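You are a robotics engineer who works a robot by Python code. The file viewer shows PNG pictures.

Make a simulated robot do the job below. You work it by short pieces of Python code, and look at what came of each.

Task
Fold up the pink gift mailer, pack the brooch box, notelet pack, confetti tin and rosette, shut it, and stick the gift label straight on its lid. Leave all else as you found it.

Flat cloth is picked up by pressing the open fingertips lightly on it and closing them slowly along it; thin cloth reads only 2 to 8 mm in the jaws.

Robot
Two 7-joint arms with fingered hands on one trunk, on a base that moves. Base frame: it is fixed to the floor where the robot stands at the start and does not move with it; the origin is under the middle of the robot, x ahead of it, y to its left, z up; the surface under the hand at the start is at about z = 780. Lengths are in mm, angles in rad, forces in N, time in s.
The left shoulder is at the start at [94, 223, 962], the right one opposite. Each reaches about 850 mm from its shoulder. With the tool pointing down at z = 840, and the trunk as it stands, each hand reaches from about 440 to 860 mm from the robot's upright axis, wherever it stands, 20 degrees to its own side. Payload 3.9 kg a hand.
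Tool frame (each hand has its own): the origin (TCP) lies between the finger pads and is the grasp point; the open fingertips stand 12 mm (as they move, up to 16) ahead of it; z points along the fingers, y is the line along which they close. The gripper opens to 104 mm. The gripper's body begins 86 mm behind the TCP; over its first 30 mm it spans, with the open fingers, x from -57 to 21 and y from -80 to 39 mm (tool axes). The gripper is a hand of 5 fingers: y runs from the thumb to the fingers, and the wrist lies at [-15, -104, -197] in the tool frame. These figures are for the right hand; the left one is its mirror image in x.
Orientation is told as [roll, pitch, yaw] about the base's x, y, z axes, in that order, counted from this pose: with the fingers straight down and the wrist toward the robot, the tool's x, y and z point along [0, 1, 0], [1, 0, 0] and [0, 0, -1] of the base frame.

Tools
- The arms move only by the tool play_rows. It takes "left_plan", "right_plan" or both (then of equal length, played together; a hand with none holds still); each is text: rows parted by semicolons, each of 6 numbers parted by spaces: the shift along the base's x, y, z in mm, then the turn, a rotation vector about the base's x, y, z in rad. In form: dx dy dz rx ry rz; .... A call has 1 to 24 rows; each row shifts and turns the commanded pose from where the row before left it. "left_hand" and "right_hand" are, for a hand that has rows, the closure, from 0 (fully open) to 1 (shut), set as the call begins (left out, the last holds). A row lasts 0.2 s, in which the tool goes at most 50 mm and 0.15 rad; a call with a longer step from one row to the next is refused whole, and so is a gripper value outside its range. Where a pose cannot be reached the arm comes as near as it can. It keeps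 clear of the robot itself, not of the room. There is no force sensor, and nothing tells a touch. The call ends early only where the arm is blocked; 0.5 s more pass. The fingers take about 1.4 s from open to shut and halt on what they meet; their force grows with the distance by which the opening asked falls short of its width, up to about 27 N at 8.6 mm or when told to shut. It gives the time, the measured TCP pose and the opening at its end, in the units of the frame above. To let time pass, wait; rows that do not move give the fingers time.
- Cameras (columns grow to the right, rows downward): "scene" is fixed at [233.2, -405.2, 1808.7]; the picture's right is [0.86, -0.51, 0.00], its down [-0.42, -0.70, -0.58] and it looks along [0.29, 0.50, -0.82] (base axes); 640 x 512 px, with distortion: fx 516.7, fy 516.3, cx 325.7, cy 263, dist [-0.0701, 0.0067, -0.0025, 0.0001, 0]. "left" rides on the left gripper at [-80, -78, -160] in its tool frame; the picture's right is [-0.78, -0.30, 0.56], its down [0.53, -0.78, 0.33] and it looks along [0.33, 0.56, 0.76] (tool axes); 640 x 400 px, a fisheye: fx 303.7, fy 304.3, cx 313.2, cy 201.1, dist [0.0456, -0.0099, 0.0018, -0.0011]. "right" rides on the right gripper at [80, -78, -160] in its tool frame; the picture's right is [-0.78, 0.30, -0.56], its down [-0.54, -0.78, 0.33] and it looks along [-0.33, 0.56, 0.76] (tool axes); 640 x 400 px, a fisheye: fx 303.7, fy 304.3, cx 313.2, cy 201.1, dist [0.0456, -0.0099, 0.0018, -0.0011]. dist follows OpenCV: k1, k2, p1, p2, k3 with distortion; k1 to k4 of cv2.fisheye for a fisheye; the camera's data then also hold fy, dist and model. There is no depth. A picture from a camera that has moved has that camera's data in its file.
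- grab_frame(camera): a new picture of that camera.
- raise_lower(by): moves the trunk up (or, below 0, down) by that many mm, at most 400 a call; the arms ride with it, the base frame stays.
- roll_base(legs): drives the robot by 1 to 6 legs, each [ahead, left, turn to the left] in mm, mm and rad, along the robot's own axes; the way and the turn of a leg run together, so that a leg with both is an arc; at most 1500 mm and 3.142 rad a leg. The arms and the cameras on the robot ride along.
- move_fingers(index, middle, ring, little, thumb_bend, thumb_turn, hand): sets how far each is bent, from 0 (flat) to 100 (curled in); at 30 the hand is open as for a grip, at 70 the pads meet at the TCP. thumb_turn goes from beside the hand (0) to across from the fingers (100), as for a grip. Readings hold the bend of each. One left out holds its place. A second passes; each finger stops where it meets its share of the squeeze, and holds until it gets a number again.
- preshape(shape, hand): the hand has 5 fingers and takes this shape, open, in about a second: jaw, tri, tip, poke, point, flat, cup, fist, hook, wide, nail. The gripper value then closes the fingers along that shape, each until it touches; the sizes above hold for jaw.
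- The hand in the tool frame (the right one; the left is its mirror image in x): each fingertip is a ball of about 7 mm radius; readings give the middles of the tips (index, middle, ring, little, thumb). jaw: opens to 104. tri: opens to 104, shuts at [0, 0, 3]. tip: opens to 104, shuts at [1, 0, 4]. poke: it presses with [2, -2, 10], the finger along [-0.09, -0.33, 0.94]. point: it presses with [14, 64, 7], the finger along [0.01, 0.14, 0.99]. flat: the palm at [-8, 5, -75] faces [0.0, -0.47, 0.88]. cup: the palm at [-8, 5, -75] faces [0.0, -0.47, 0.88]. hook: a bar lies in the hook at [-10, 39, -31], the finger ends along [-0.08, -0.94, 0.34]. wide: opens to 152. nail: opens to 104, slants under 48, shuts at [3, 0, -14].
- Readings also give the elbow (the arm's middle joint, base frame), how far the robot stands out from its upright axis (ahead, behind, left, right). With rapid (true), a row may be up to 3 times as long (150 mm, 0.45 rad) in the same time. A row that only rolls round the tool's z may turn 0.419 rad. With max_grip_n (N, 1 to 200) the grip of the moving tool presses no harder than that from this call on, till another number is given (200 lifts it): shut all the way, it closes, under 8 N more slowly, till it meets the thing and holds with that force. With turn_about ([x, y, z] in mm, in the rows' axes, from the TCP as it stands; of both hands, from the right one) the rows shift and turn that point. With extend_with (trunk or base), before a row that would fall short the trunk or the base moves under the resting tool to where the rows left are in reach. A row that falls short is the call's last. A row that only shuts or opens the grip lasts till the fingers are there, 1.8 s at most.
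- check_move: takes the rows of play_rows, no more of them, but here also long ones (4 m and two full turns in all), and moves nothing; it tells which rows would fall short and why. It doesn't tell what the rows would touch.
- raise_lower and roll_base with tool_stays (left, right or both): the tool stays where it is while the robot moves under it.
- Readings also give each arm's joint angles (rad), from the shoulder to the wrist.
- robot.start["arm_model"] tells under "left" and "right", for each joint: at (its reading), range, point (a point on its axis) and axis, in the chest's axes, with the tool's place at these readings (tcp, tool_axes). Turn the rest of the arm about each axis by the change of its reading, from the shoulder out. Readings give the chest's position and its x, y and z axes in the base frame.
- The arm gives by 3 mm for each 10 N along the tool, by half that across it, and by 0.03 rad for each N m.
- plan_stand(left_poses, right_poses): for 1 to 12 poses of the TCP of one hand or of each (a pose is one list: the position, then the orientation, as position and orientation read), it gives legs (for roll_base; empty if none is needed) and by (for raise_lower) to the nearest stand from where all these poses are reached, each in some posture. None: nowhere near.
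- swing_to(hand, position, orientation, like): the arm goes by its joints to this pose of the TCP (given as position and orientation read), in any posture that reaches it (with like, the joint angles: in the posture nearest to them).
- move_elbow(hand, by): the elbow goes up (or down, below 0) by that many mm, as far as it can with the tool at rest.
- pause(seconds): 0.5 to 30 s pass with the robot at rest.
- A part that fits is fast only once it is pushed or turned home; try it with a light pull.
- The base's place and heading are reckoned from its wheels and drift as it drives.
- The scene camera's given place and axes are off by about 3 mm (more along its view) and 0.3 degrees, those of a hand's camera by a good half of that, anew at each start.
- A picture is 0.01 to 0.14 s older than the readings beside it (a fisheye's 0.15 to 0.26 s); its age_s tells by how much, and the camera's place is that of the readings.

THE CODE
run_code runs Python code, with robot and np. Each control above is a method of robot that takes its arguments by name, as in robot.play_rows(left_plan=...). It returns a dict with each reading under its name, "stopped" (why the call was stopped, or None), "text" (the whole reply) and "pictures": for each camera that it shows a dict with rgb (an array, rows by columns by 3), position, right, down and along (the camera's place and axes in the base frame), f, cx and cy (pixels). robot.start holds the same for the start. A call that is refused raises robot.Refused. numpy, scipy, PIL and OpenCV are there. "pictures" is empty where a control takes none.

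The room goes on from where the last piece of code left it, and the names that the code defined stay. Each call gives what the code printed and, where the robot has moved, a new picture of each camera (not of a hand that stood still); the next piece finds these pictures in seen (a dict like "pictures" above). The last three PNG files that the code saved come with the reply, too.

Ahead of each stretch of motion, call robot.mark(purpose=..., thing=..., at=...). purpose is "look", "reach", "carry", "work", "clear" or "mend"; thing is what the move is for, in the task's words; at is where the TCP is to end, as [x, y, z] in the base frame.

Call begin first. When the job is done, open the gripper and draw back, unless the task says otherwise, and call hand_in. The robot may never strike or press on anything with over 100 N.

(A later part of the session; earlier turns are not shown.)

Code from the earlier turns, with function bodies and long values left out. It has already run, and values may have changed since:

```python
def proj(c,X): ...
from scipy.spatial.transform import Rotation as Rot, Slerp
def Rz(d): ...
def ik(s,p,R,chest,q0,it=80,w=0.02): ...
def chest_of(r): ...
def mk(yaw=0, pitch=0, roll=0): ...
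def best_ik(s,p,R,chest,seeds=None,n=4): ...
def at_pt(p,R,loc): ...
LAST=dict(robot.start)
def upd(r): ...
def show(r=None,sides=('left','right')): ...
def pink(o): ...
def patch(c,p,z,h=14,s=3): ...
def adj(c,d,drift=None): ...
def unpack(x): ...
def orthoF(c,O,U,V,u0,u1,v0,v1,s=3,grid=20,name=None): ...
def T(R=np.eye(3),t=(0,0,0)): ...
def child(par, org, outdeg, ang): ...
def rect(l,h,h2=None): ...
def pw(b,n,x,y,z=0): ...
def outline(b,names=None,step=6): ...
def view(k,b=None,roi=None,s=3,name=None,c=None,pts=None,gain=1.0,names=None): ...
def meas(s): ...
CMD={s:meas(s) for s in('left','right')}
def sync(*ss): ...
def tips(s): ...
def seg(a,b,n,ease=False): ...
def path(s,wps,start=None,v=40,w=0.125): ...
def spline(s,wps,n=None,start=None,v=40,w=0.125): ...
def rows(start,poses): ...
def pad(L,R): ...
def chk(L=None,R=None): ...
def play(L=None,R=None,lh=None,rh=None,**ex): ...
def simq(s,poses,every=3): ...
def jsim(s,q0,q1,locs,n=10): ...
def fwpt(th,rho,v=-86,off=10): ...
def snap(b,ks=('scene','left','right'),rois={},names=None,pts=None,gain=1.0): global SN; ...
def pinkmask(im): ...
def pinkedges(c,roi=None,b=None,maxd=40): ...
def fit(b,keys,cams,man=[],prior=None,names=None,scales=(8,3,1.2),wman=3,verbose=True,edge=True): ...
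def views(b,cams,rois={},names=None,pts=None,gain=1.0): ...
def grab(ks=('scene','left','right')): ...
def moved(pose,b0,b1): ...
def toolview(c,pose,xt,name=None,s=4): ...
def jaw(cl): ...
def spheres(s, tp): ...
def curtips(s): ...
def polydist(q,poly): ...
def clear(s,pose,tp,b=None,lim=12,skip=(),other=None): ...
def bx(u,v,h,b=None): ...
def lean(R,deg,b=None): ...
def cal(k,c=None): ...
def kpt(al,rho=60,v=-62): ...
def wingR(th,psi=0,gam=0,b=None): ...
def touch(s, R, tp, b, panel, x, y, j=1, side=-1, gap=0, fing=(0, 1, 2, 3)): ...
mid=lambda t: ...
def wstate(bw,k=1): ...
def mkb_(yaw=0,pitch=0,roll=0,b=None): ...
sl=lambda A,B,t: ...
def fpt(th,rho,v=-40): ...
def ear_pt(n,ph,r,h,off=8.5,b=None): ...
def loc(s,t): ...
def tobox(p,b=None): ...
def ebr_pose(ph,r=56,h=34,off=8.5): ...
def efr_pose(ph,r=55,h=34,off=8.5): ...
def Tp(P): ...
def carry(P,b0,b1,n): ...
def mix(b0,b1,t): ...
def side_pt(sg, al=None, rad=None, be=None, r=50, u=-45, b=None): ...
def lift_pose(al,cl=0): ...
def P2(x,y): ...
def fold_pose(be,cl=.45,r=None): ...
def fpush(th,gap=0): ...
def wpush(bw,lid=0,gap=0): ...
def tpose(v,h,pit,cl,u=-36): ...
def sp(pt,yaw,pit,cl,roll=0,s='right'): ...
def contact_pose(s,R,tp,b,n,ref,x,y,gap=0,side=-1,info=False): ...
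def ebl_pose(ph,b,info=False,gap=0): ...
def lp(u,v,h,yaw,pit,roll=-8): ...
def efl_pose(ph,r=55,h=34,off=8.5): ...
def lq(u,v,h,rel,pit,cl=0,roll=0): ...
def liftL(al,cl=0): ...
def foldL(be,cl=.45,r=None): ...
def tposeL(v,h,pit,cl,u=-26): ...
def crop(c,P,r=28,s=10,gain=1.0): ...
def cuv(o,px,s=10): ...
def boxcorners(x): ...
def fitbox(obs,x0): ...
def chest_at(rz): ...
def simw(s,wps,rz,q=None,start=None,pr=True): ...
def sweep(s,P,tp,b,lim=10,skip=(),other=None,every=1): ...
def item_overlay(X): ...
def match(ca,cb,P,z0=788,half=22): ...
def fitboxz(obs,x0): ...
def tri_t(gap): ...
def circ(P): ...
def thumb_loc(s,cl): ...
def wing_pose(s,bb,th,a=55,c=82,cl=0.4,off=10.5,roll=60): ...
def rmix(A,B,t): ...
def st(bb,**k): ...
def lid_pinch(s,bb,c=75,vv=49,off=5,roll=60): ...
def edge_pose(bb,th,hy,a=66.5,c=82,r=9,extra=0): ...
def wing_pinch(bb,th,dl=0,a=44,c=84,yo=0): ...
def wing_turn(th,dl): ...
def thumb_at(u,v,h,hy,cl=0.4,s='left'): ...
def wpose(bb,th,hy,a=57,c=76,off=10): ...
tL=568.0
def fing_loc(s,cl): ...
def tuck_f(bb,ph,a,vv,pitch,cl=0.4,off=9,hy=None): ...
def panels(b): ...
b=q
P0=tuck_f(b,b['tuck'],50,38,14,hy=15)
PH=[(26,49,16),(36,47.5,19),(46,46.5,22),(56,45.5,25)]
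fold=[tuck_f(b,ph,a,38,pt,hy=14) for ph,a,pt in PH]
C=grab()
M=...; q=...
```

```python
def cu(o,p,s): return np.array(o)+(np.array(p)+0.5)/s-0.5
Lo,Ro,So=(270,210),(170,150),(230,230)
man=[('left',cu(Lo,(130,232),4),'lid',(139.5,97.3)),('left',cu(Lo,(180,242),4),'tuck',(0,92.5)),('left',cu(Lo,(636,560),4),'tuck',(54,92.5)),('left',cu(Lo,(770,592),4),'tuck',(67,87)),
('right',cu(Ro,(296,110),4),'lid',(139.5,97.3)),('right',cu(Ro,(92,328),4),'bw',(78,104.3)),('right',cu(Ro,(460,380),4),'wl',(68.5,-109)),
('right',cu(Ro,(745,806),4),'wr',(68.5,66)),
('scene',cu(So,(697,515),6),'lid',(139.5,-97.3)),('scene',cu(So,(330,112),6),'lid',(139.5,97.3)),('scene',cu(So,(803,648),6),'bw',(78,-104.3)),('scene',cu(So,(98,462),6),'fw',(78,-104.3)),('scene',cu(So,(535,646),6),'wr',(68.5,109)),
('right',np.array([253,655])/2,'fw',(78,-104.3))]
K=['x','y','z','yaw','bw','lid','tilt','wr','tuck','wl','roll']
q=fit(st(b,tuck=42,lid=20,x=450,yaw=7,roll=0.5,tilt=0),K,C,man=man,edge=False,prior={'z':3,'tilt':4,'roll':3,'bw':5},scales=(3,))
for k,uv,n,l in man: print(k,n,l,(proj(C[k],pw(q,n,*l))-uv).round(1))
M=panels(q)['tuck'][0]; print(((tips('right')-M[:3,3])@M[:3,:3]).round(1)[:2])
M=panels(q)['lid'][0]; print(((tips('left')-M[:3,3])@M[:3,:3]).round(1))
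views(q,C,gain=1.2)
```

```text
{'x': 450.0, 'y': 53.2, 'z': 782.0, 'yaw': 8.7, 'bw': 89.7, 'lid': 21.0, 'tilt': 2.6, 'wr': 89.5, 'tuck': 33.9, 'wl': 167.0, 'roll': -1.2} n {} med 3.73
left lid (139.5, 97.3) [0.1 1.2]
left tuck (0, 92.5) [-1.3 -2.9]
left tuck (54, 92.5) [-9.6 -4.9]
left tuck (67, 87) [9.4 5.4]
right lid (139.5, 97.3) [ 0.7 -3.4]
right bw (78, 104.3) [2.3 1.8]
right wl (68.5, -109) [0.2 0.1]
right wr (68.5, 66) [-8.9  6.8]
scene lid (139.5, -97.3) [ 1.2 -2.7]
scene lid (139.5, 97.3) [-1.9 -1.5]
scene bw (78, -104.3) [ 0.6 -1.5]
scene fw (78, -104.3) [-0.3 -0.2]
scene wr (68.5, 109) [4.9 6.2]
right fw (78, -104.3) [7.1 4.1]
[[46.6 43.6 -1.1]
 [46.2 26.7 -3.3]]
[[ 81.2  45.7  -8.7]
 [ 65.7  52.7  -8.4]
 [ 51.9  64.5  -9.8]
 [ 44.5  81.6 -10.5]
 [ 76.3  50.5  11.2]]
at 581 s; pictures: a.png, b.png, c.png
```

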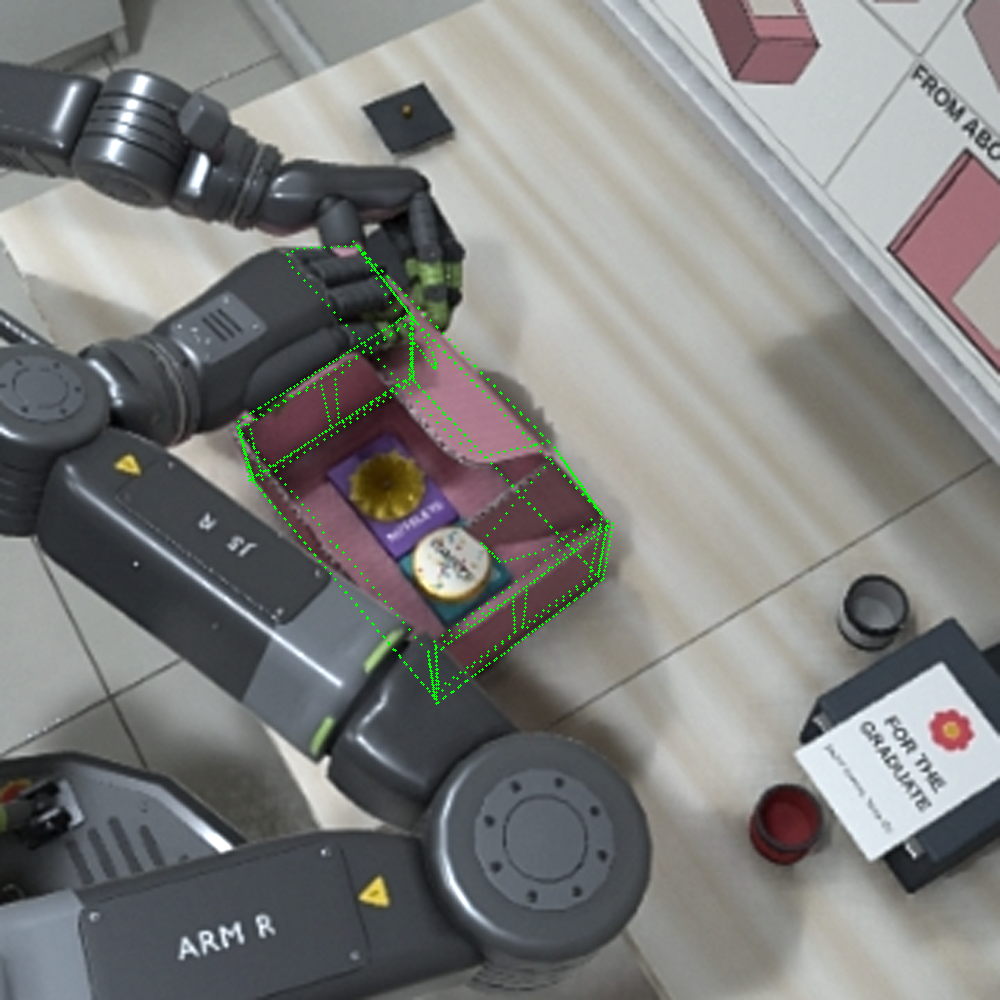

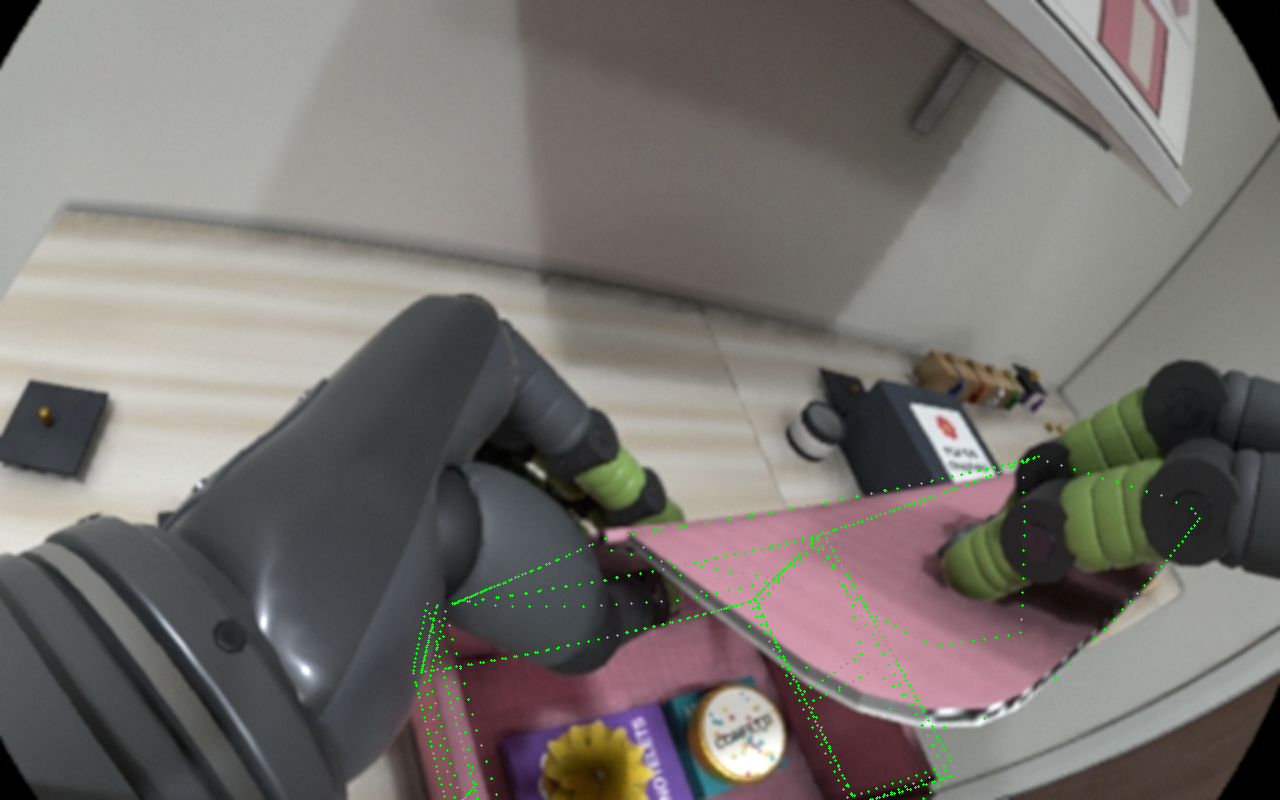

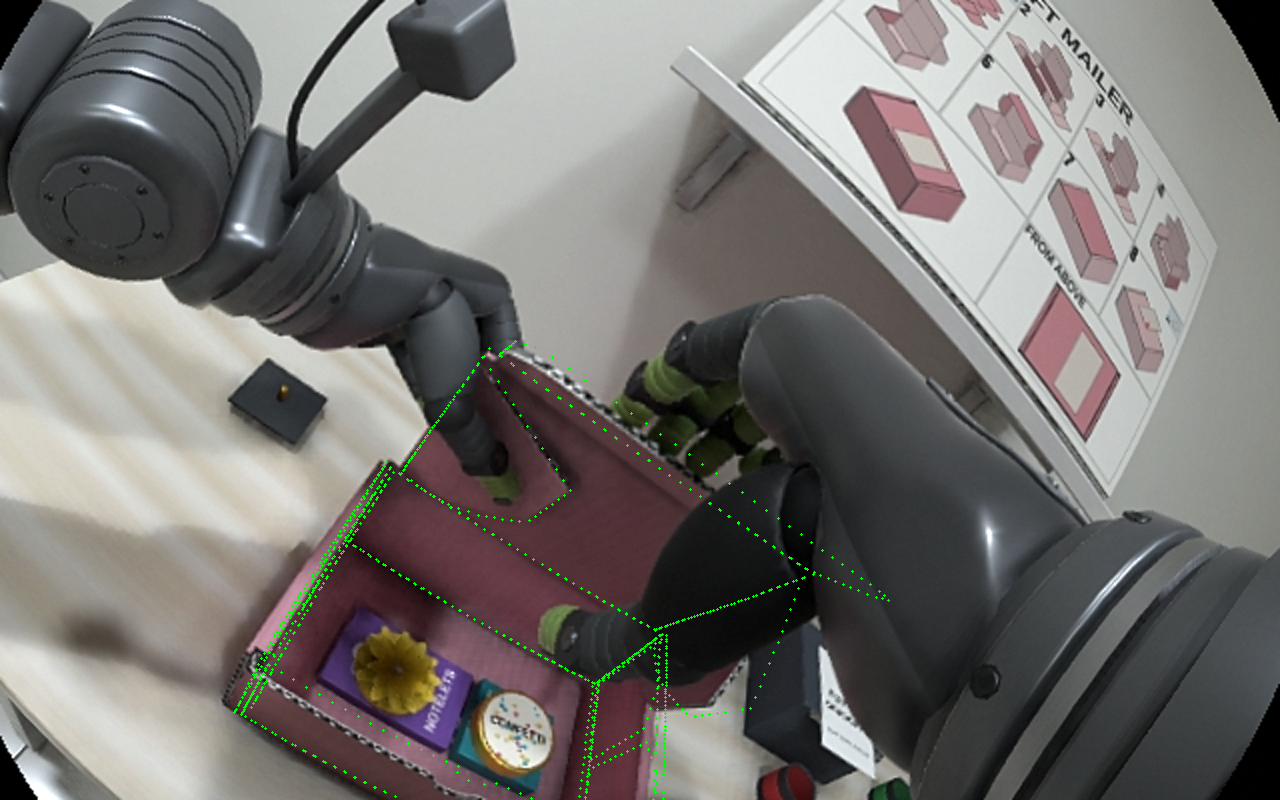

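```python
man2=[man[i] for i in (0,1,4,5,6,8,9,10,11,12,13)]+[('right',cu(Ro,(745,806),4),'wr',(68.5,109))]
q=fit(st(q,wr=105,tuck=40),[k for k in K if k!='tuck'],C,man=man2,edge=False,prior={'z':3,'tilt':4,'roll':3,'bw':5},scales=(3,))
q=fit(st(q,tuck=42),K,C,man=man2,edge=True,prior={'z':3,'tilt':4,'roll':3,'bw':5},scales=(3,1.5),wman=5)
for k,uv,n,l in man2: print(k,n,l,(proj(C[k],pw(q,n,*l))-uv).round(1))
M=panels(q)['tuck'][0]; print(((tips('right')-M[:3,3])@M[:3,:3]).round(1)[:2])
M=panels(q)['lid'][0]; print(((tips('left')-M[:3,3])@M[:3,:3]).round(1))
views(q,C,gain=1.2)
```

```text
{'x': 455.5, 'y': 61.6, 'z': 776.7, 'yaw': 7.8, 'bw': 90.8, 'lid': 17.3, 'tilt': -0.7, 'wr': 103.2, 'wl': 170.9, 'roll': 1.1} n {} med 1.6
{'x': 454.2, 'y': 59.7, 'z': 786.2, 'yaw': 7.5, 'bw': 91.7, 'lid': 12.6, 'tilt': -3.2, 'wr': 106.3, 'tuck': 47.5, 'wl': 164.7, 'roll': 0.3} n {'scene': 234, 'left': 414, 'right': 572} med 0.93
left lid (139.5, 97.3) [ 8.5 -1.5]
left tuck (0, 92.5) [ 7.4 -5.3]
right lid (139.5, 97.3) [ 4.  -6.6]
right bw (78, 104.3) [ 1.3 -0.2]
right wl (68.5, -109) [-0.2  1.8]
scene lid (139.5, -97.3) [-1.2 -0.7]
scene lid (139.5, 97.3) [-2.8 -2.5]
scene bw (78, -104.3) [-3.  -0.1]
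scene fw (78, -104.3) [-1.3  0.5]
scene wr (68.5, 109) [-4.1 -1.5]
right fw (78, -104.3) [-0.4  4.9]
right wr (68.5, 109) [ 4.8 -3.1]
[[ 40.7  44.2  -9.1]
 [ 39.7  27.3 -11.8]]
[[ 76.5  45.3 -11.1]
 [ 60.8  52.  -10.7]
 [ 46.8  63.6 -11.9]
 [ 39.1  80.6 -12.3]
 [ 71.3  49.5   8.9]]
at 581 s; pictures: a.png, b.png, c.png
```

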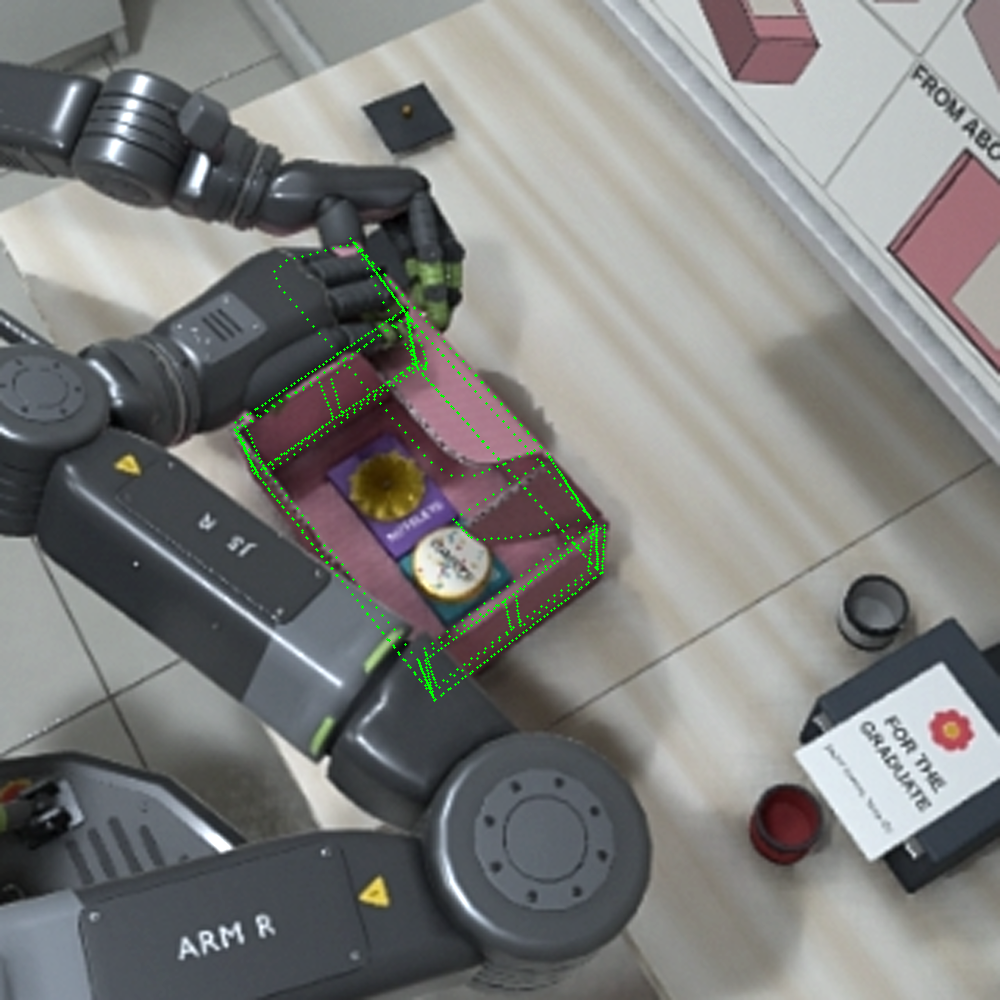

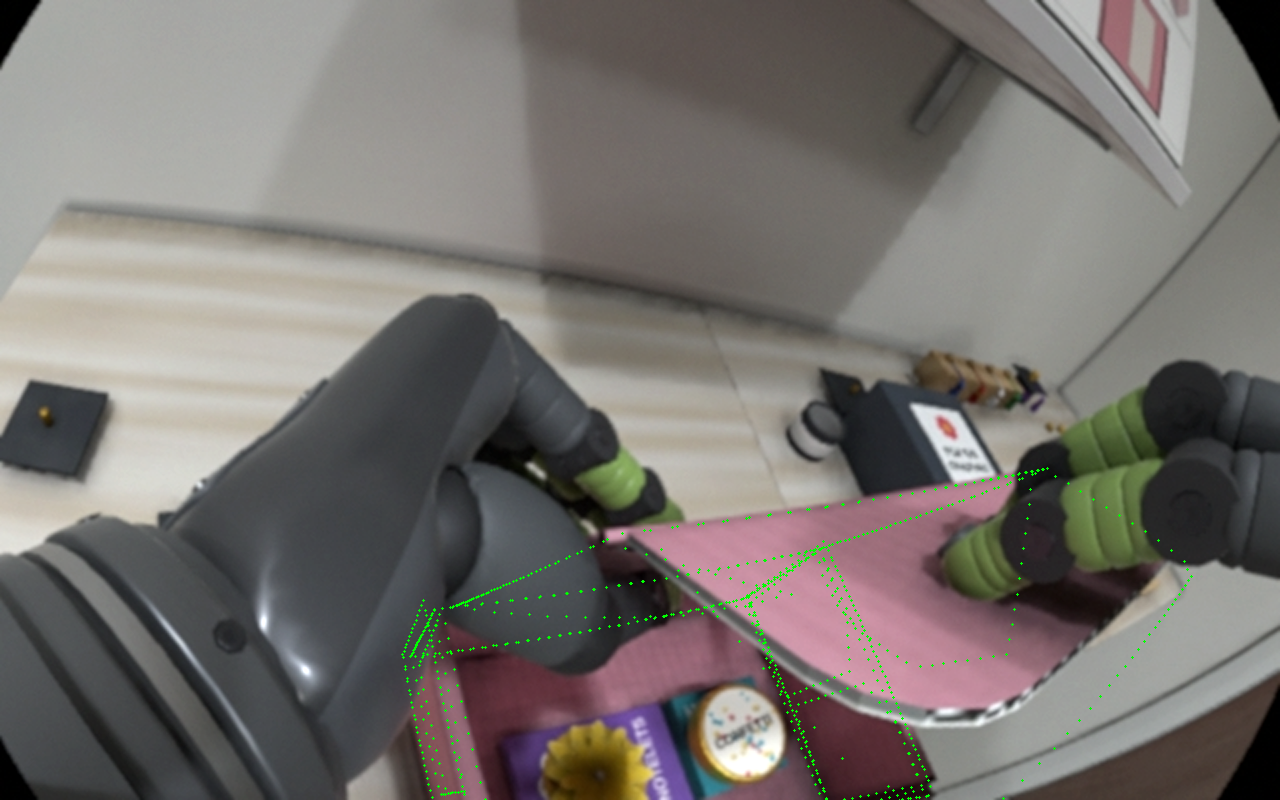

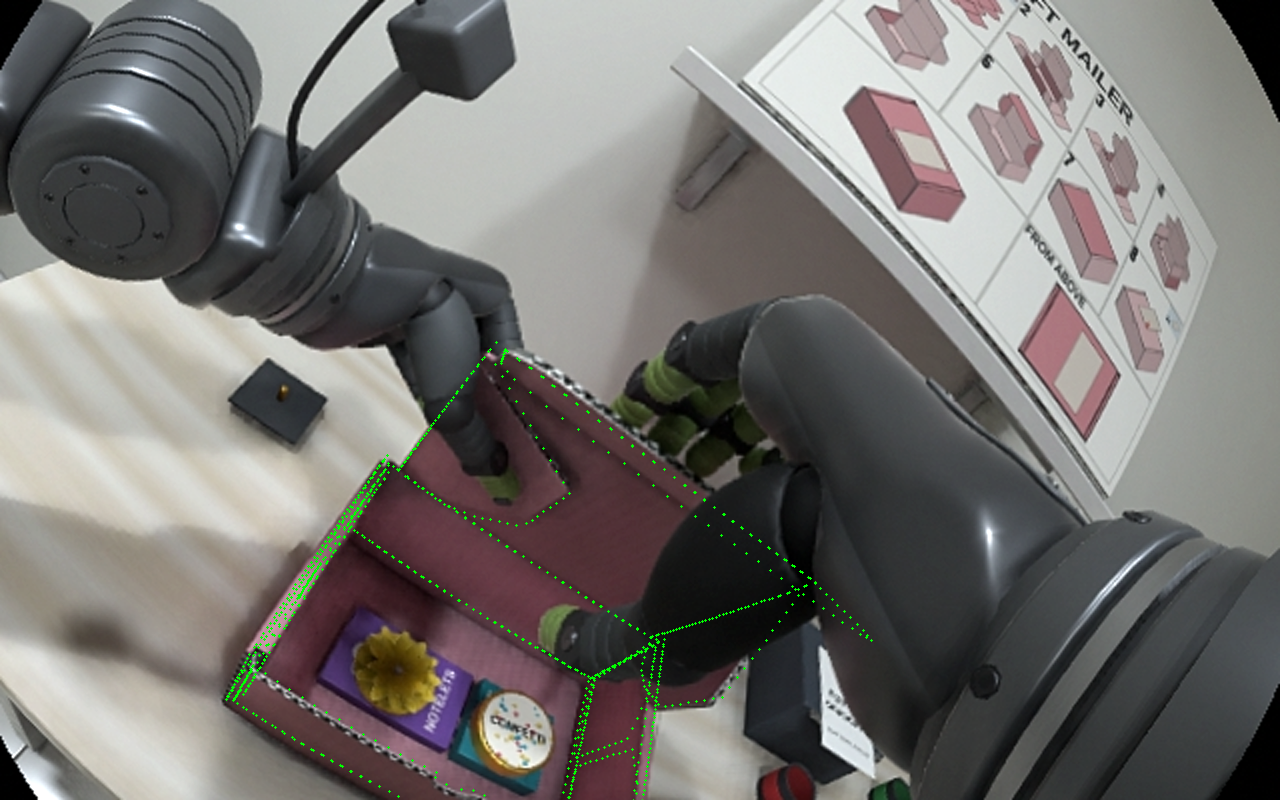

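```python
b=fit(st(q,wr=105,tuck=40),[k for k in K if k!='tuck'],C,man=man2,edge=False,prior={'z':3,'tilt':4,'roll':3,'bw':5},scales=(3,))
for tk in (34,38,42):
    M=panels(st(b,tuck=tk))['tuck'][0]; print(tk,((tips('right')-M[:3,3])@M[:3,:3]).round(1)[:2].tolist())
for tk in (60,70,80,90,100): print(tk,clear('left',meas('left'),curtips('left'),st(b,tuck=tk),lim=15,skip=('lid','wl')))
PH=[(50,47,26),(62,46.5,27),(74,46,28),(86,45.5,29),(98,45,30)]
fold=[tuck_f(b,ph,a,36,pt,hy=11) for ph,a,pt in PH]
print(CMD['right'][0])
for (ph,a,pt),P in zip(PH,fold):
    print(ph,P[0].round(0),clear('right',P,jaw(0.4),st(b,tuck=ph),lim=20,other=(meas('left'),curtips('left'))))
chk(R=fold); simq('right',fold,1)
```

```text
{'x': 455.8, 'y': 61.6, 'z': 776.8, 'yaw': 7.8, 'bw': 90.9, 'lid': 17.1, 'tilt': -0.9, 'wr': 103.2, 'wl': 170.9, 'roll': 1.1} n {} med 1.55
34 [[49.0, 45.6, -5.1], [48.8, 28.8, -8.0]]
38 [[48.5, 45.6, -8.5], [48.1, 28.8, -11.4]]
42 [[47.8, 45.6, -11.8], [47.2, 28.8, -14.7]]
60 tuck:t 11
70 tuck:t 11
80 tuck:t 10
90 tuck:t 9
100 tuck:t 8
[ 406.244   87.111 1008.948]
50 [ 399.   86. 1001.] tuck:iT -1,mT -1,rT 3,i 5
62 [396.  86. 992.] tuck:mT -1,iT -1,rT 3,i 5
74 [394.  86. 981.] tuck:mT -1,iT -1,rT 3,i 5
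86 [394.  86. 971.] tuck:mT -1,iT -1,rT 3,m 5
98 [397.  87. 961.] tuck:mT -1,iT -1,rT 3,m 4
every row is in reach
right fingertips at the last pose, as now bent (base frame): [[430.0, 99.0, 976.0], [433.0, 81.0, 977.0], [435.0, 65.0, 981.0], [434.0, 50.0, 992.0], [365.0, 81.0, 938.0]]
0 [ 1.43  0.25 -1.5   2.3   0.32 -1.88  1.56] 0.0 0.0 elb [ 342. -240. 1092.] wr [ 225.   37. 1133.]
1 [ 1.41  0.25 -1.54  2.31  0.27 -1.88  1.58] 0.0 0.0 elb [ 340. -239. 1086.] wr [ 219.   36. 1120.]
2 [ 1.39  0.25 -1.58  2.32  0.22 -1.88  1.6 ] 0.0 0.0 elb [ 339. -240. 1080.] wr [ 216.   36. 1107.]
3 [ 1.38  0.25 -1.62  2.31  0.16 -1.87  1.62] 0.0 0.0 elb [ 338. -240. 1075.] wr [ 214.   36. 1093.]
4 [ 1.36  0.26 -1.66  2.3   0.11 -1.85  1.63] 0.0 0.0 elb [ 336. -241. 1070.] wr [ 214.   36. 1080.]
at 581 s; pictures: scene
```

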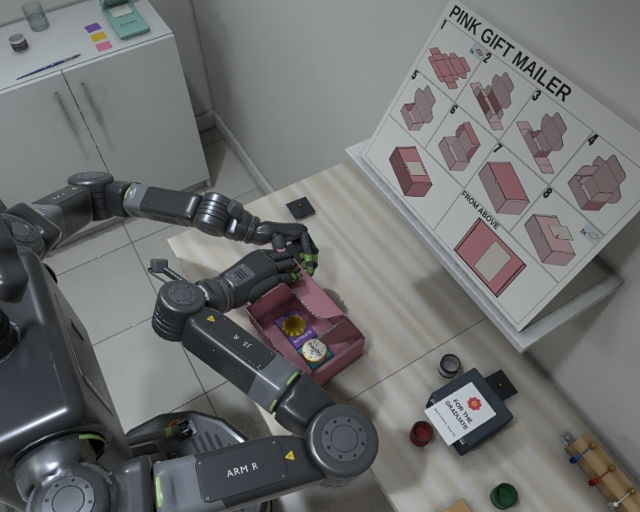

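```python
robot.mark(purpose='work',thing='tuck flap of the mailer',at=fold[-1][0].tolist())
r=play(R=fold)
C=grab()
for tk,ld in [(95,18),(80,24)]:
    qq=fit(st(b,tuck=tk,lid=ld,z=782.5,roll=0),['x','y','yaw','bw','lid','tilt','wr','tuck'],C,prior={'bw':3,'tilt':3})
    M=panels(qq)['tuck'][0]; print(((tips('right')-M[:3,3])@M[:3,:3]).round(1)[:2])
    if tk==95: q=qq
views(q,C,gain=1.2)
```

```text
left at [505.9 117.3 938.7] err [2.4 3.5 2.7] [ 0.2 -0.5 -0.1] gap 2.2 q [0.712, 0.84, -0.86, 1.991, 0.761, -0.593, 1.508]
right at [396.8  86.2 961.6] err [ 0.  -0.5  0.3] [ 0.2 -1.  -0.2] gap 62.4 q [1.363, 0.251, -1.674, 2.307, 0.086, -1.873, 1.646]
{'x': 450.1, 'y': 55.2, 'yaw': 10.9, 'bw': 89.1, 'lid': 8.9, 'tilt': -2.1, 'wr': 123.4, 'tuck': 109.4} n {'scene': 196, 'left': 416, 'right': 520} med 0.85
[[ 61.5  46.4 -10.6]
 [ 61.5  28.6 -11.2]]
{'x': 450.1, 'y': 55.2, 'yaw': 10.9, 'bw': 88.0, 'lid': 10.5, 'tilt': -2.1, 'wr': 122.6, 'tuck': 108.5} n {'scene': 196, 'left': 415, 'right': 520} med 0.85
[[ 61.6  46.5 -10.5]
 [ 61.5  28.7 -11.2]]
at 583 s; pictures: scene, right, a.png, b.png, c.png
```

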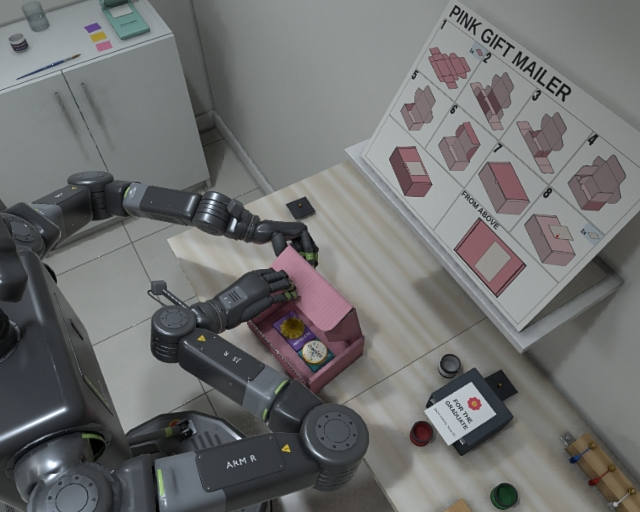

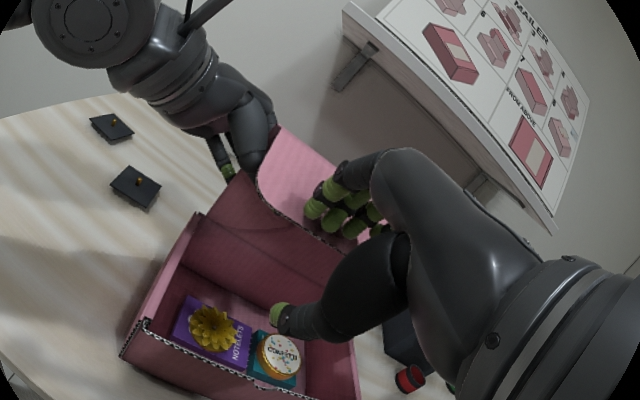

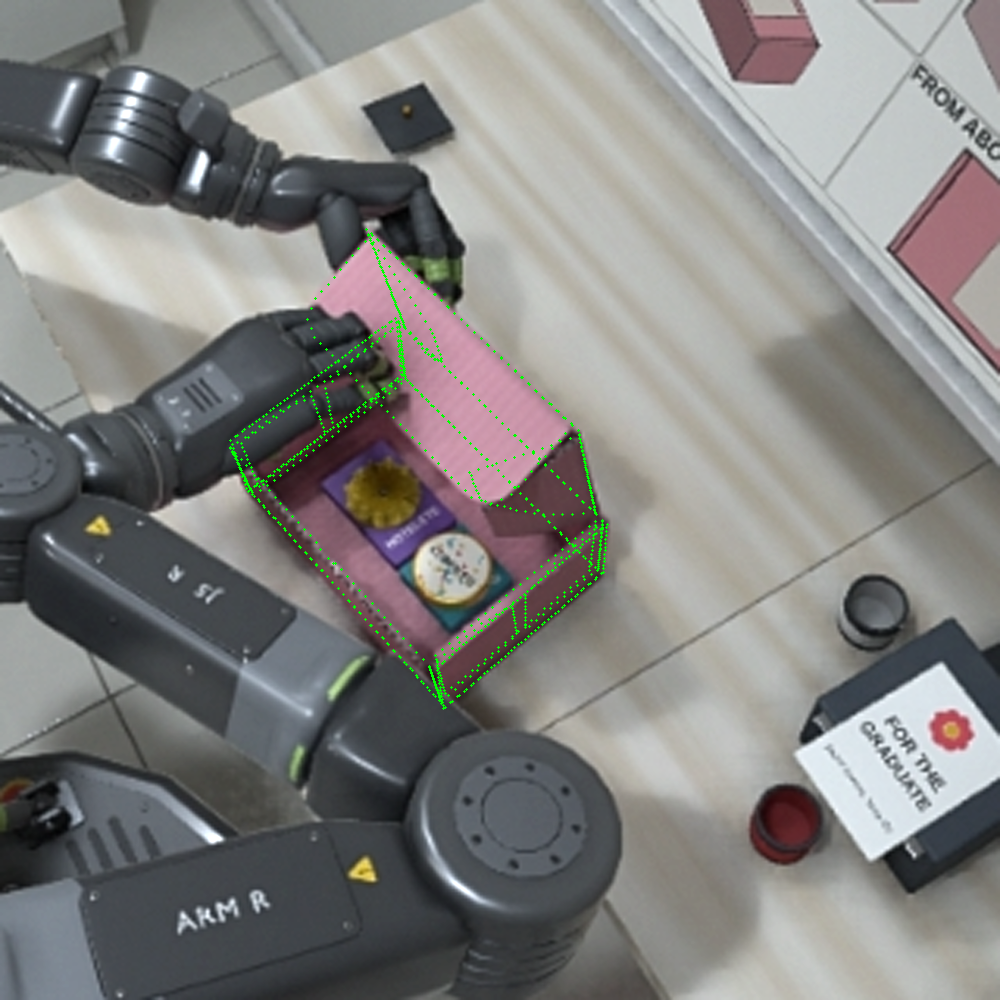

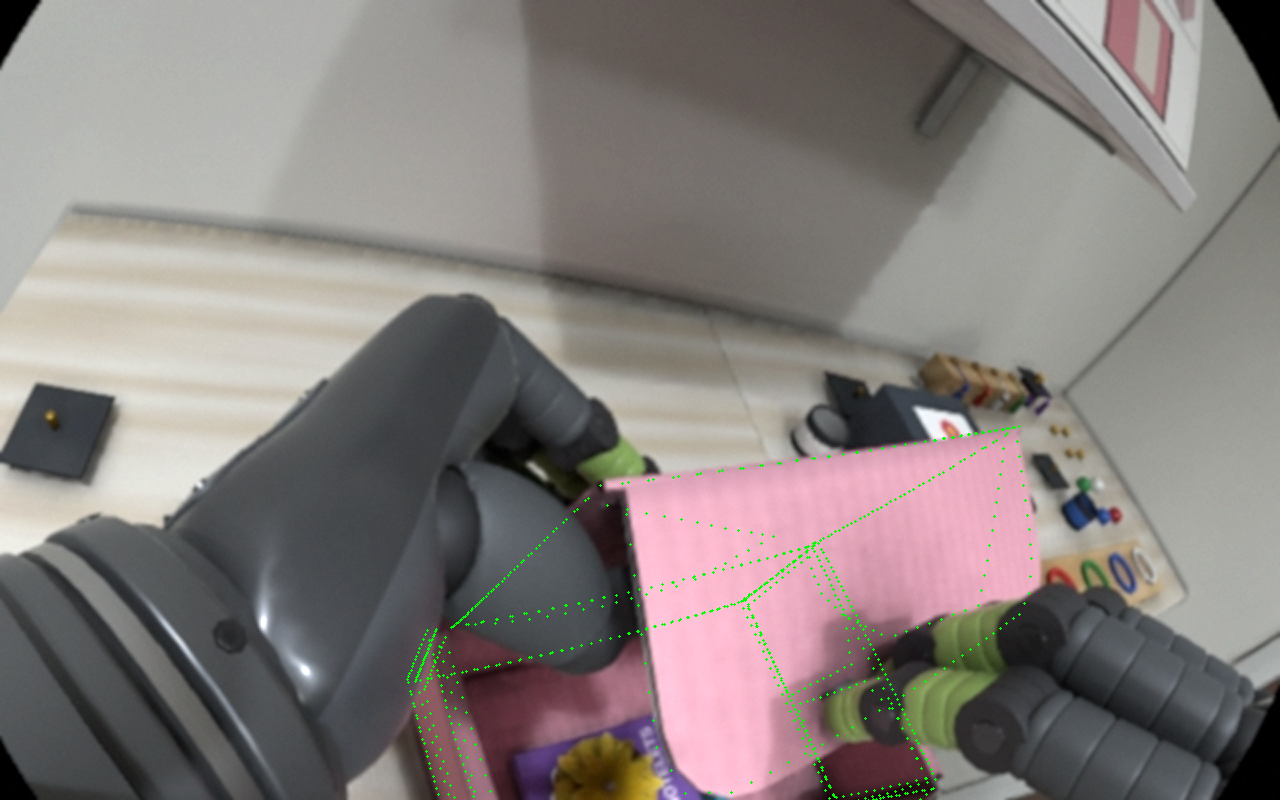

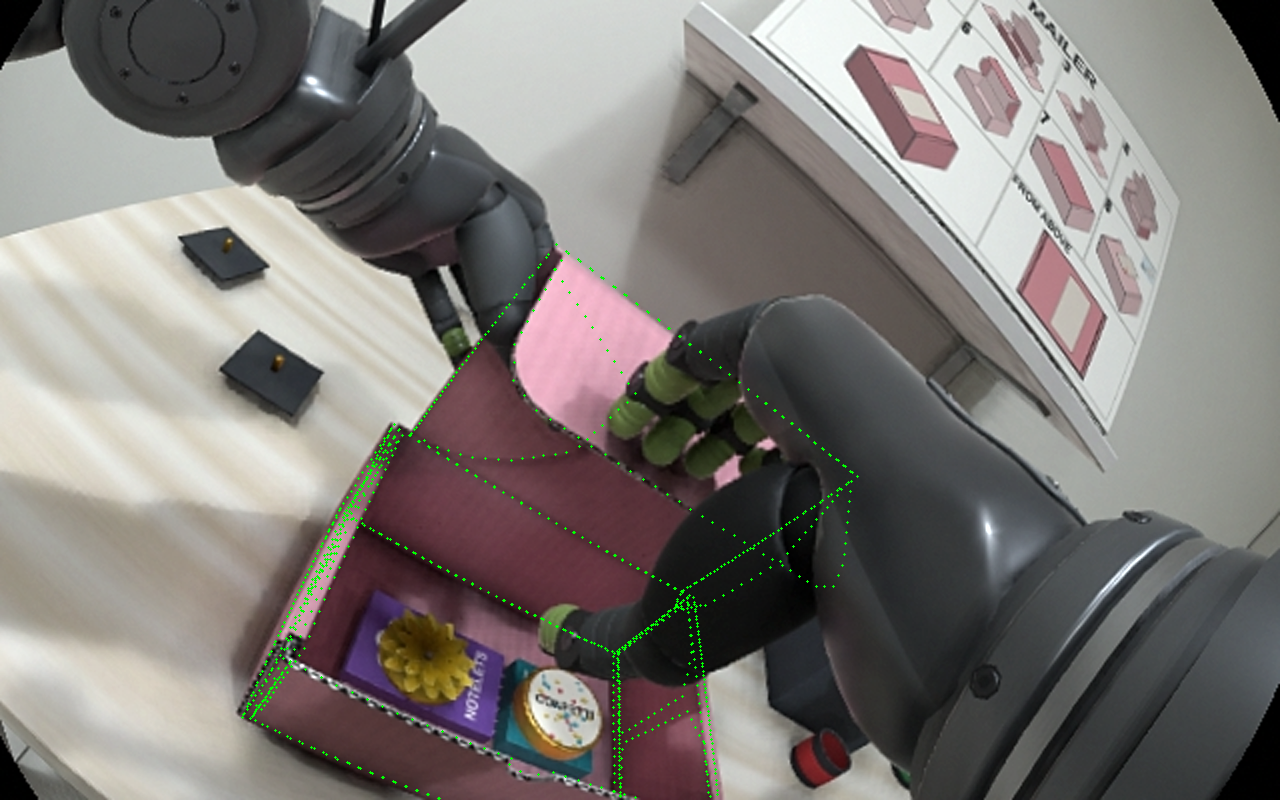

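```python
b=st(q,wr=105,tilt=0,bw=84,lid=0,tuck=52,wl=100,roll=0,z=782.5)
print(b)
def stop_pose(bb,R,v,h,tp,gap=0):
    S,nm=spheres('left',tp); W=S[:,:3]@R.T
    M=panels(bb)['bw'][0]; n=-M[:3,2]   # outward normal
    tipsel=[i for i,k in enumerate(nm) if k.endswith('T')]
    d=W[tipsel]@n-S[tipsel,3]; j=tipsel[int(np.argmin(d))]
    P=pw(bb,'bw',h,v,-(1.5+S[j,3]+gap))
    return (P-W[j],R),nm[j]
ch=chest_of(LAST); res=[]
for yw in (-100,-85,-70,-55,-40):
  for pt in (0,15,30,45):
    for rl in (-45,-30,-15,0,15,30):
        R=mk(b['yaw']+yw,pt,rl); P,nmj=stop_pose(b,R,45,38,jaw(0.95))
        cl=clear('left',P,jaw(0.95),b,lim=4)
        S,nm=spheres('left',jaw(0.95)); W=S[:,:3]@R.T+P[0]
        dm=min((polydist((W-M[:3,3])@M[:3,:3],poly)-S[:,3])[[i for i,k in enumerate(nm) if k in('t','palm','base','collar','wrist','cam','boom')][2:]].min() for n,(M,poly) in panels(b).items())
        if any(k in cl for k in('cap','table','lid','wl','sl','tuck')): continue
        qq=np.array(LAST['left_joint angles']); worst=0
        for p,Rr in path('left',[P],v=80,w=0.3):
            qq,e,ea,pts=ik('left',p,Rr,ch,qq); worst=max(worst,e+ea)
        if worst<1.5:
            rot=np.degrees(np.linalg.norm(Rot.from_matrix(R@CMD['left'][1].T).as_rotvec()))
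            res.append((rot,yw,pt,rl,nmj,cl,qq.round(2),P[0].round(0)))
for r_ in sorted(res,key=lambda t:t[0])[:25]: print(r_)
```

```text
{'x': np.float64(450.08116220994407), 'y': np.float64(55.237390315879715), 'z': 782.5, 'yaw': np.float64(10.94270873035462), 'tilt': 0, 'fw': 86.5, 'bw': 84, 'lid': 0, 'tuck': 52, 'efl': 90, 'efr': 90, 'ebl': 90, 'ebr': 90, 'wl': 100, 'wr': 105, 'sl': 90, 'sr': 90, 'il': 180, 'ir': 180, 'roll': 0}
(np.float64(52.89407257695039), -85, 45, -45, 'tT', 'bw:t -2,tT -2', array([ 0.77,  0.38, -0.67,  0.88,  2.24, -1.18, -0.94]), array([533., 112., 826.]))
(np.float64(53.0782993500597), -55, 0, -45, 'tT', 'bw:tT -2,t -1', array([ 1.13,  0.48, -1.28,  0.96,  2.17, -1.05, -0.42]), array([534., 110., 821.]))
(np.float64(56.415678498007324), -70, 15, -45, 'tT', 'bw:tT -2,t -1', array([ 1.12,  0.47, -1.32,  0.89,  2.41, -1.07, -0.73]), array([533., 109., 823.]))
(np.float64(60.78593735149028), -85, 30, -45, 'tT', 'bw:tT -2,t 0,iT 2', array([ 1.1 ,  0.4 , -1.31,  0.69,  2.6 , -1.23, -1.01]), array([532., 110., 825.]))
(np.float64(62.055084483543475), -85, 45, -30, 'tT', 'bw:t -3,tT -2,iT 1,i 3; ebl:t 0', array([ 1.41,  0.51, -2.23,  1.02,  0.68,  1.  ,  1.27]), array([531., 112., 828.]))
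(np.float64(67.55327672040234), -70, 0, -45, 'tT', 'bw:tT -2,t 1,iT 1', array([ 1.23,  0.26, -1.37,  0.53,  2.29, -1.37, -0.73]), array([532., 108., 821.]))
(np.float64(67.75449708641253), -85, 30, -30, 'tT', 'bw:tT -2,t -1,iT -1,i 2', array([ 1.16,  0.54, -1.47,  0.97,  2.68, -0.98, -1.19]), array([531., 109., 826.]))
(np.float64(70.81614432143476), -85, 15, -45, 'tT', 'bw:tT -2,iT -1,t 2,i 3', array([ 1.23,  0.16, -1.35,  0.27,  2.42, -1.53, -1.02]), array([531., 108., 823.]))
(np.float64(73.6208967982844), -100, 45, -30, 'iT', 'bw:iT -2,tT 0,i 1,t 2', array([ 0.96,  0.25, -0.69,  0.45,  2.17, -1.54, -1.36]), array([527., 125., 813.]))
(np.float64(75.75183015272808), -85, 15, -30, 'iT', 'bw:iT -2,tT 0,i 1,t 1', array([ 1.16,  0.45, -1.29,  0.86,  2.25, -1.21, -0.97]), array([527., 127., 818.]))
(np.float64(80.69864294530446), -100, 30, -30, 'iT', 'bw:iT -2,i 0,tT 2', array([ 1.2 ,  0.26, -1.44,  0.4 ,  2.62, -1.5 , -1.38]), array([528., 126., 815.]))
(np.float64(85.39487649825735), -85, 0, -30, 'iT', 'bw:iT -2,i 0,tT 2,t 4', array([ 1.29,  0.3 , -1.42,  0.67,  2.16, -1.38, -0.92]), array([528., 127., 820.]))
(np.float64(89.43892556519161), -100, 15, -30, 'iT', 'bw:iT -2,i 0', array([ 1.28,  0.08, -1.37,  0.13,  2.3 , -1.65, -1.37]), array([530., 126., 818.]))
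at 583 s; pictures: none, as the robot has not moved
```

```python
for yw,pt,rl in [(-55,0,-45),(-45,-10,-45),(-45,0,-55),(-40,-10,-55),(-55,10,-50),(-55,0,-38),(-35,-15,-50)]:
    R=mk(b['yaw']+yw,pt,rl); P,nmj=stop_pose(b,R,40,38,jaw(0.95))
    qq=np.array(LAST['left_joint angles']); worst=0
    for p,Rr in path('left',[P],v=80,w=0.3):
        qq,e,ea,pts=ik('left',p,Rr,ch,qq); worst=max(worst,e+ea)
    print((yw,pt,rl),nmj,P[0].round(0),qq.round(2),'sw %.0f'%np.linalg.norm(pts[5]-pts[1]),'wr',pts[5].round(0),'elb',pts[3].round(0),'\n   ',clear('left',P,jaw(0.95),b,lim=28))
```

```text
(-55, 0, -45) tT [535. 105. 821.] [ 1.13  0.47 -1.27  0.95  2.17 -1.04 -0.42] sw 578 wr [564. 285. 950.] elb [ 291.  399. 1017.] 
    bw:tT -1,t -1,iT 7,i 11; ebl:t 23; lid:t 9,cam 12,i 28; wl:cam 11,t 18; tuck:cam 17; table:lT 13,rT 15,l 17,r 18
(-45, -10, -45) tT [535. 105. 820.] [ 1.16  0.45 -1.29  0.95  2.08 -1.07 -0.25] sw 579 wr [569. 277. 960.] elb [ 297.  394. 1023.] 
    bw:tT -1,t -1,iT 8,i 13; ebl:t 27; lid:cam -2,t 9; wl:cam 1,t 21; tuck:cam 2; table:lT 10,rT 13,l 13,r 15
(-45, 0, -55) tT [536. 107. 821.] [ 1.1   0.53 -1.35  1.    2.4  -0.9  -0.39] sw 572 wr [545. 306. 922.] elb [ 278.  419. 1012.] 
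    bw:tT -1,t -1,iT 10,i 15; ebl:t 16; lid:t 9; wl:t 14; sl:t 23; ils:t 24; il:t 23; table:lT 7,l 9,rT 12,r 14
(-40, -10, -55) tT [536. 106. 820.] [ 1.13  0.46 -1.32  0.88  2.32 -1.05 -0.31] sw 587 wr [565. 299. 929.] elb [ 291.  398. 1015.] 
    bw:tT -1,t -1,iT 10,i 15; ebl:t 23; lid:t 13,cam 25; wl:t 20,cam 25; table:lT 4,l 6,rT 10,r 12
(-55, 10, -50) tT [536. 106. 822.] [ 1.12  0.56 -1.4   1.06  2.47 -0.84 -0.55] sw 564 wr [538. 306. 924.] elb [ 276.  427. 1018.] 
    bw:t -2,tT -1,iT 9,i 13; ebl:t 12; lid:t 6,i 27; wl:t 10; sl:t 19; ils:t 21; il:t 20; table:lT 12,l 16,rT 16,r 19
(-55, 0, -38) tT [535. 105. 822.] [ 1.15  0.51 -1.3   1.08  2.04 -0.96 -0.34] sw 561 wr [552. 273. 968.] elb [ 289.  411. 1024.] 
    bw:t -2,tT -1,iT 6,i 10; ebl:t 23; lid:t 5,cam 7,i 26,base 26; wl:cam 5,t 14,collar 27,base 28; tuck:cam 5; ils:t 27; il:t 27; table:rT 18,lT 18,r 21,l 22
(-35, -15, -50) tT [536. 106. 819.] [ 1.16  0.48 -1.34  0.96  2.19 -1.01 -0.17] sw 577 wr [562. 287. 948.] elb [ 292.  403. 1023.] 
    bw:tT -1,t -1,iT 10,i 16; ebl:t 24; lid:cam 8,t 10; wl:cam 9,t 20; tuck:cam 12; table:lT 6,l 8,rT 10,r 12
at 583 s; pictures: none, as the robot has not moved
```

```python
bq=st(q,wr=105)
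Ra=[tuck_f(bq,ph,a,37,pt,hy=11,off=of) for ph,a,pt,of in [(92,60,28,10),(74,58,24,10),(56,57,19,12),(42,58,14,18),(36,60,10,26)]]
for P in Ra: print(P[0].round(0),clear('right',P,jaw(0.4),st(bq,tuck=52),lim=15,other=(meas('left'),curtips('left'))))
sync('left'); cur=CMD['left']; Rb=Rz(b['yaw'])
Lb=[cur,cur,(cur[0]+Rb@[-3,6,0],cur[1]),(cur[0]+Rb@[-8,24,0],cur[1]),(cur[0]+Rb@[-11,50,0],cur[1]),(cur[0]+Rb@[-8,80,-2],cur[1])]
RS=mk(b['yaw']-48,-3,-56)
PS,_=stop_pose(b,RS,48,43,jaw(0.95),gap=18)
w1=(cur[0]+Rb@[15,100,-12],mk(-5,0,-59)); w2=(cur[0]+Rb@[55,85,-45],mk(-20,-1,-58)); w3=(PS[0]+Rb@[14,45,22],mk(-33,-2,-56))
Lc=spline('left',[w1,w2,w3,PS],start=Lb[-1],v=35)
print(len(Lc))
sweep('left',Lb[3:],jaw(0.4),st(b,lid=5),lim=10)
sweep('left',Lc,lambda i:jaw(min(0.95,0.4+0.12*max(0,i-1))),b,lim=20)
simq('left',Lb+Lc,2)
```

```text
[393.  84. 980.] tuck:m -9,r -6,i -4,l 1
[ 396.   85. 1002.] tuck:m -8,r -7,lT -6,i -6
[ 404.   87. 1023.] tuck:mT -2,iT -2,rT 1,i 4
[ 416.   89. 1042.] 
[ 425.   91. 1055.] 
8
left 0 [493. 139. 939.] lid:iT 5,mT 6,i 8,rT 9; wl:t -8,tT 3
left 1 [486. 164. 939.] lid:iT 2,mT 4,i 5,m 9; wl:tT 4,mT 5,iT 6,i 7
left 7 [552. 117. 824.] bw:tT 16,t 18; table:lT 8,l 11,rT 14,r 16
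1 [ 0.71  0.84 -0.86  1.98  0.77 -0.59  1.5 ] 0.0 0.0 elb [175. 502. 981.] wr [ 378.  281. 1022.]
3 [ 0.68  0.93 -0.85  2.02  0.81 -0.54  1.49] 0.0 0.0 elb [157. 521. 993.] wr [ 366.  303. 1022.]
5 [ 0.69  1.12 -0.9   2.02  1.03 -0.37  1.35] 0.0 0.0 elb [ 126.  556. 1035.] wr [ 355.  358. 1020.]
7 [ 0.92  1.09 -1.09  1.72  2.07 -0.48  0.3 ] 0.0 0.0 elb [ 156.  551. 1054.] wr [ 418.  405. 1014.]
9 [ 0.97  0.84 -1.02  1.31  2.21 -0.87 -0.06] 0.0 0.0 elb [ 212.  501. 1022.] wr [501. 412. 990.]
11 [ 1.05  0.57 -1.05  0.9   2.21 -1.14 -0.32] 0.0 0.0 elb [ 269.  429. 1007.] wr [562. 375. 952.]
13 [ 1.08  0.37 -1.09  0.68  2.18 -1.22 -0.44] 0.0 0.0 elb [ 296.  370. 1002.] wr [583. 314. 925.]
at 583 s; pictures: none, as the robot has not moved
```

```python
Lb=[cur,cur,(cur[0]+Rb@[0,6,0],cur[1]),(cur[0]+Rb@[-1,24,0],cur[1]),(cur[0]+Rb@[-1,50,0],cur[1]),(cur[0]+Rb@[0,80,-2],cur[1])]
w1=(cur[0]+Rb@[20,100,-12],mk(-5,0,-59))
Lc=spline('left',[w1,w2,w3,PS],start=Lb[-1],v=32)
print(robot.check_move(left_plan=rows(cur,Lb+Lc))['text'][:300])
robot.mark(purpose='clear',thing='tuck flap of the mailer',at=Ra[-1][0].tolist())
r=play(R=Ra)
robot.mark(purpose='clear',thing='left lid wing of the mailer',at=Lb[-1][0].tolist())
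r=play(L=Lb,lh=0.4)
print('left wing held',LAST['clock']-tL)
C=grab()
q=fit(st(b,lid=5),['x','y','yaw','bw','lid','wr','wl','tuck'],C,prior={'bw':3})
views(q,C,gain=1.2)
```

```text
every row is in reach
left fingertips at the last pose, as now bent (base frame): [[547.0, 113.0, 827.0], [552.0, 119.0, 813.0], [562.0, 127.0, 801.0], [576.0, 140.0, 794.0], [534.0, 127.0, 822.0]]
left at [505.4 116.3 937.9] err [-0.5 -1.  -0.8] [-0.   0.5 -0.1] gap 0.3 q [0.714, 0.838, -0.859, 1.995, 0.764, -0.6, 1.511]
right at [ 424.5   92.4 1056.4] err [-0.2  1.9  1.3] [ 0.  -0.5 -0.5] gap 63.6 q [1.621, 0.243, -1.302, 2.065, 0.843, -1.789, 1.45]
left at [489.  194.8 936.1] err [-1.7 -1.  -0.6] [-0.   0.5  0. ] gap 62.6 q [0.691, 1.101, -0.887, 2.011, 1.051, -0.396, 1.332]
right at [ 424.2   92.2 1056.3] err [-0.5  1.7  1.2] [ 0.  -0.4 -0.4] gap 63.6 q [1.62, 0.244, -1.302, 2.065, 0.845, -1.789, 1.449]
left wing held 23.299999999999955
{'x': 451.8, 'y': 44.6, 'yaw': 10.6, 'bw': 85.6, 'lid': 7.8, 'wr': 108.5, 'wl': 104.4, 'tuck': 51.2} n {'scene': 162, 'left': 571, 'right': 441} med 0.53
at 591 s; pictures: scene, right, left, a.png, b.png, c.png
```

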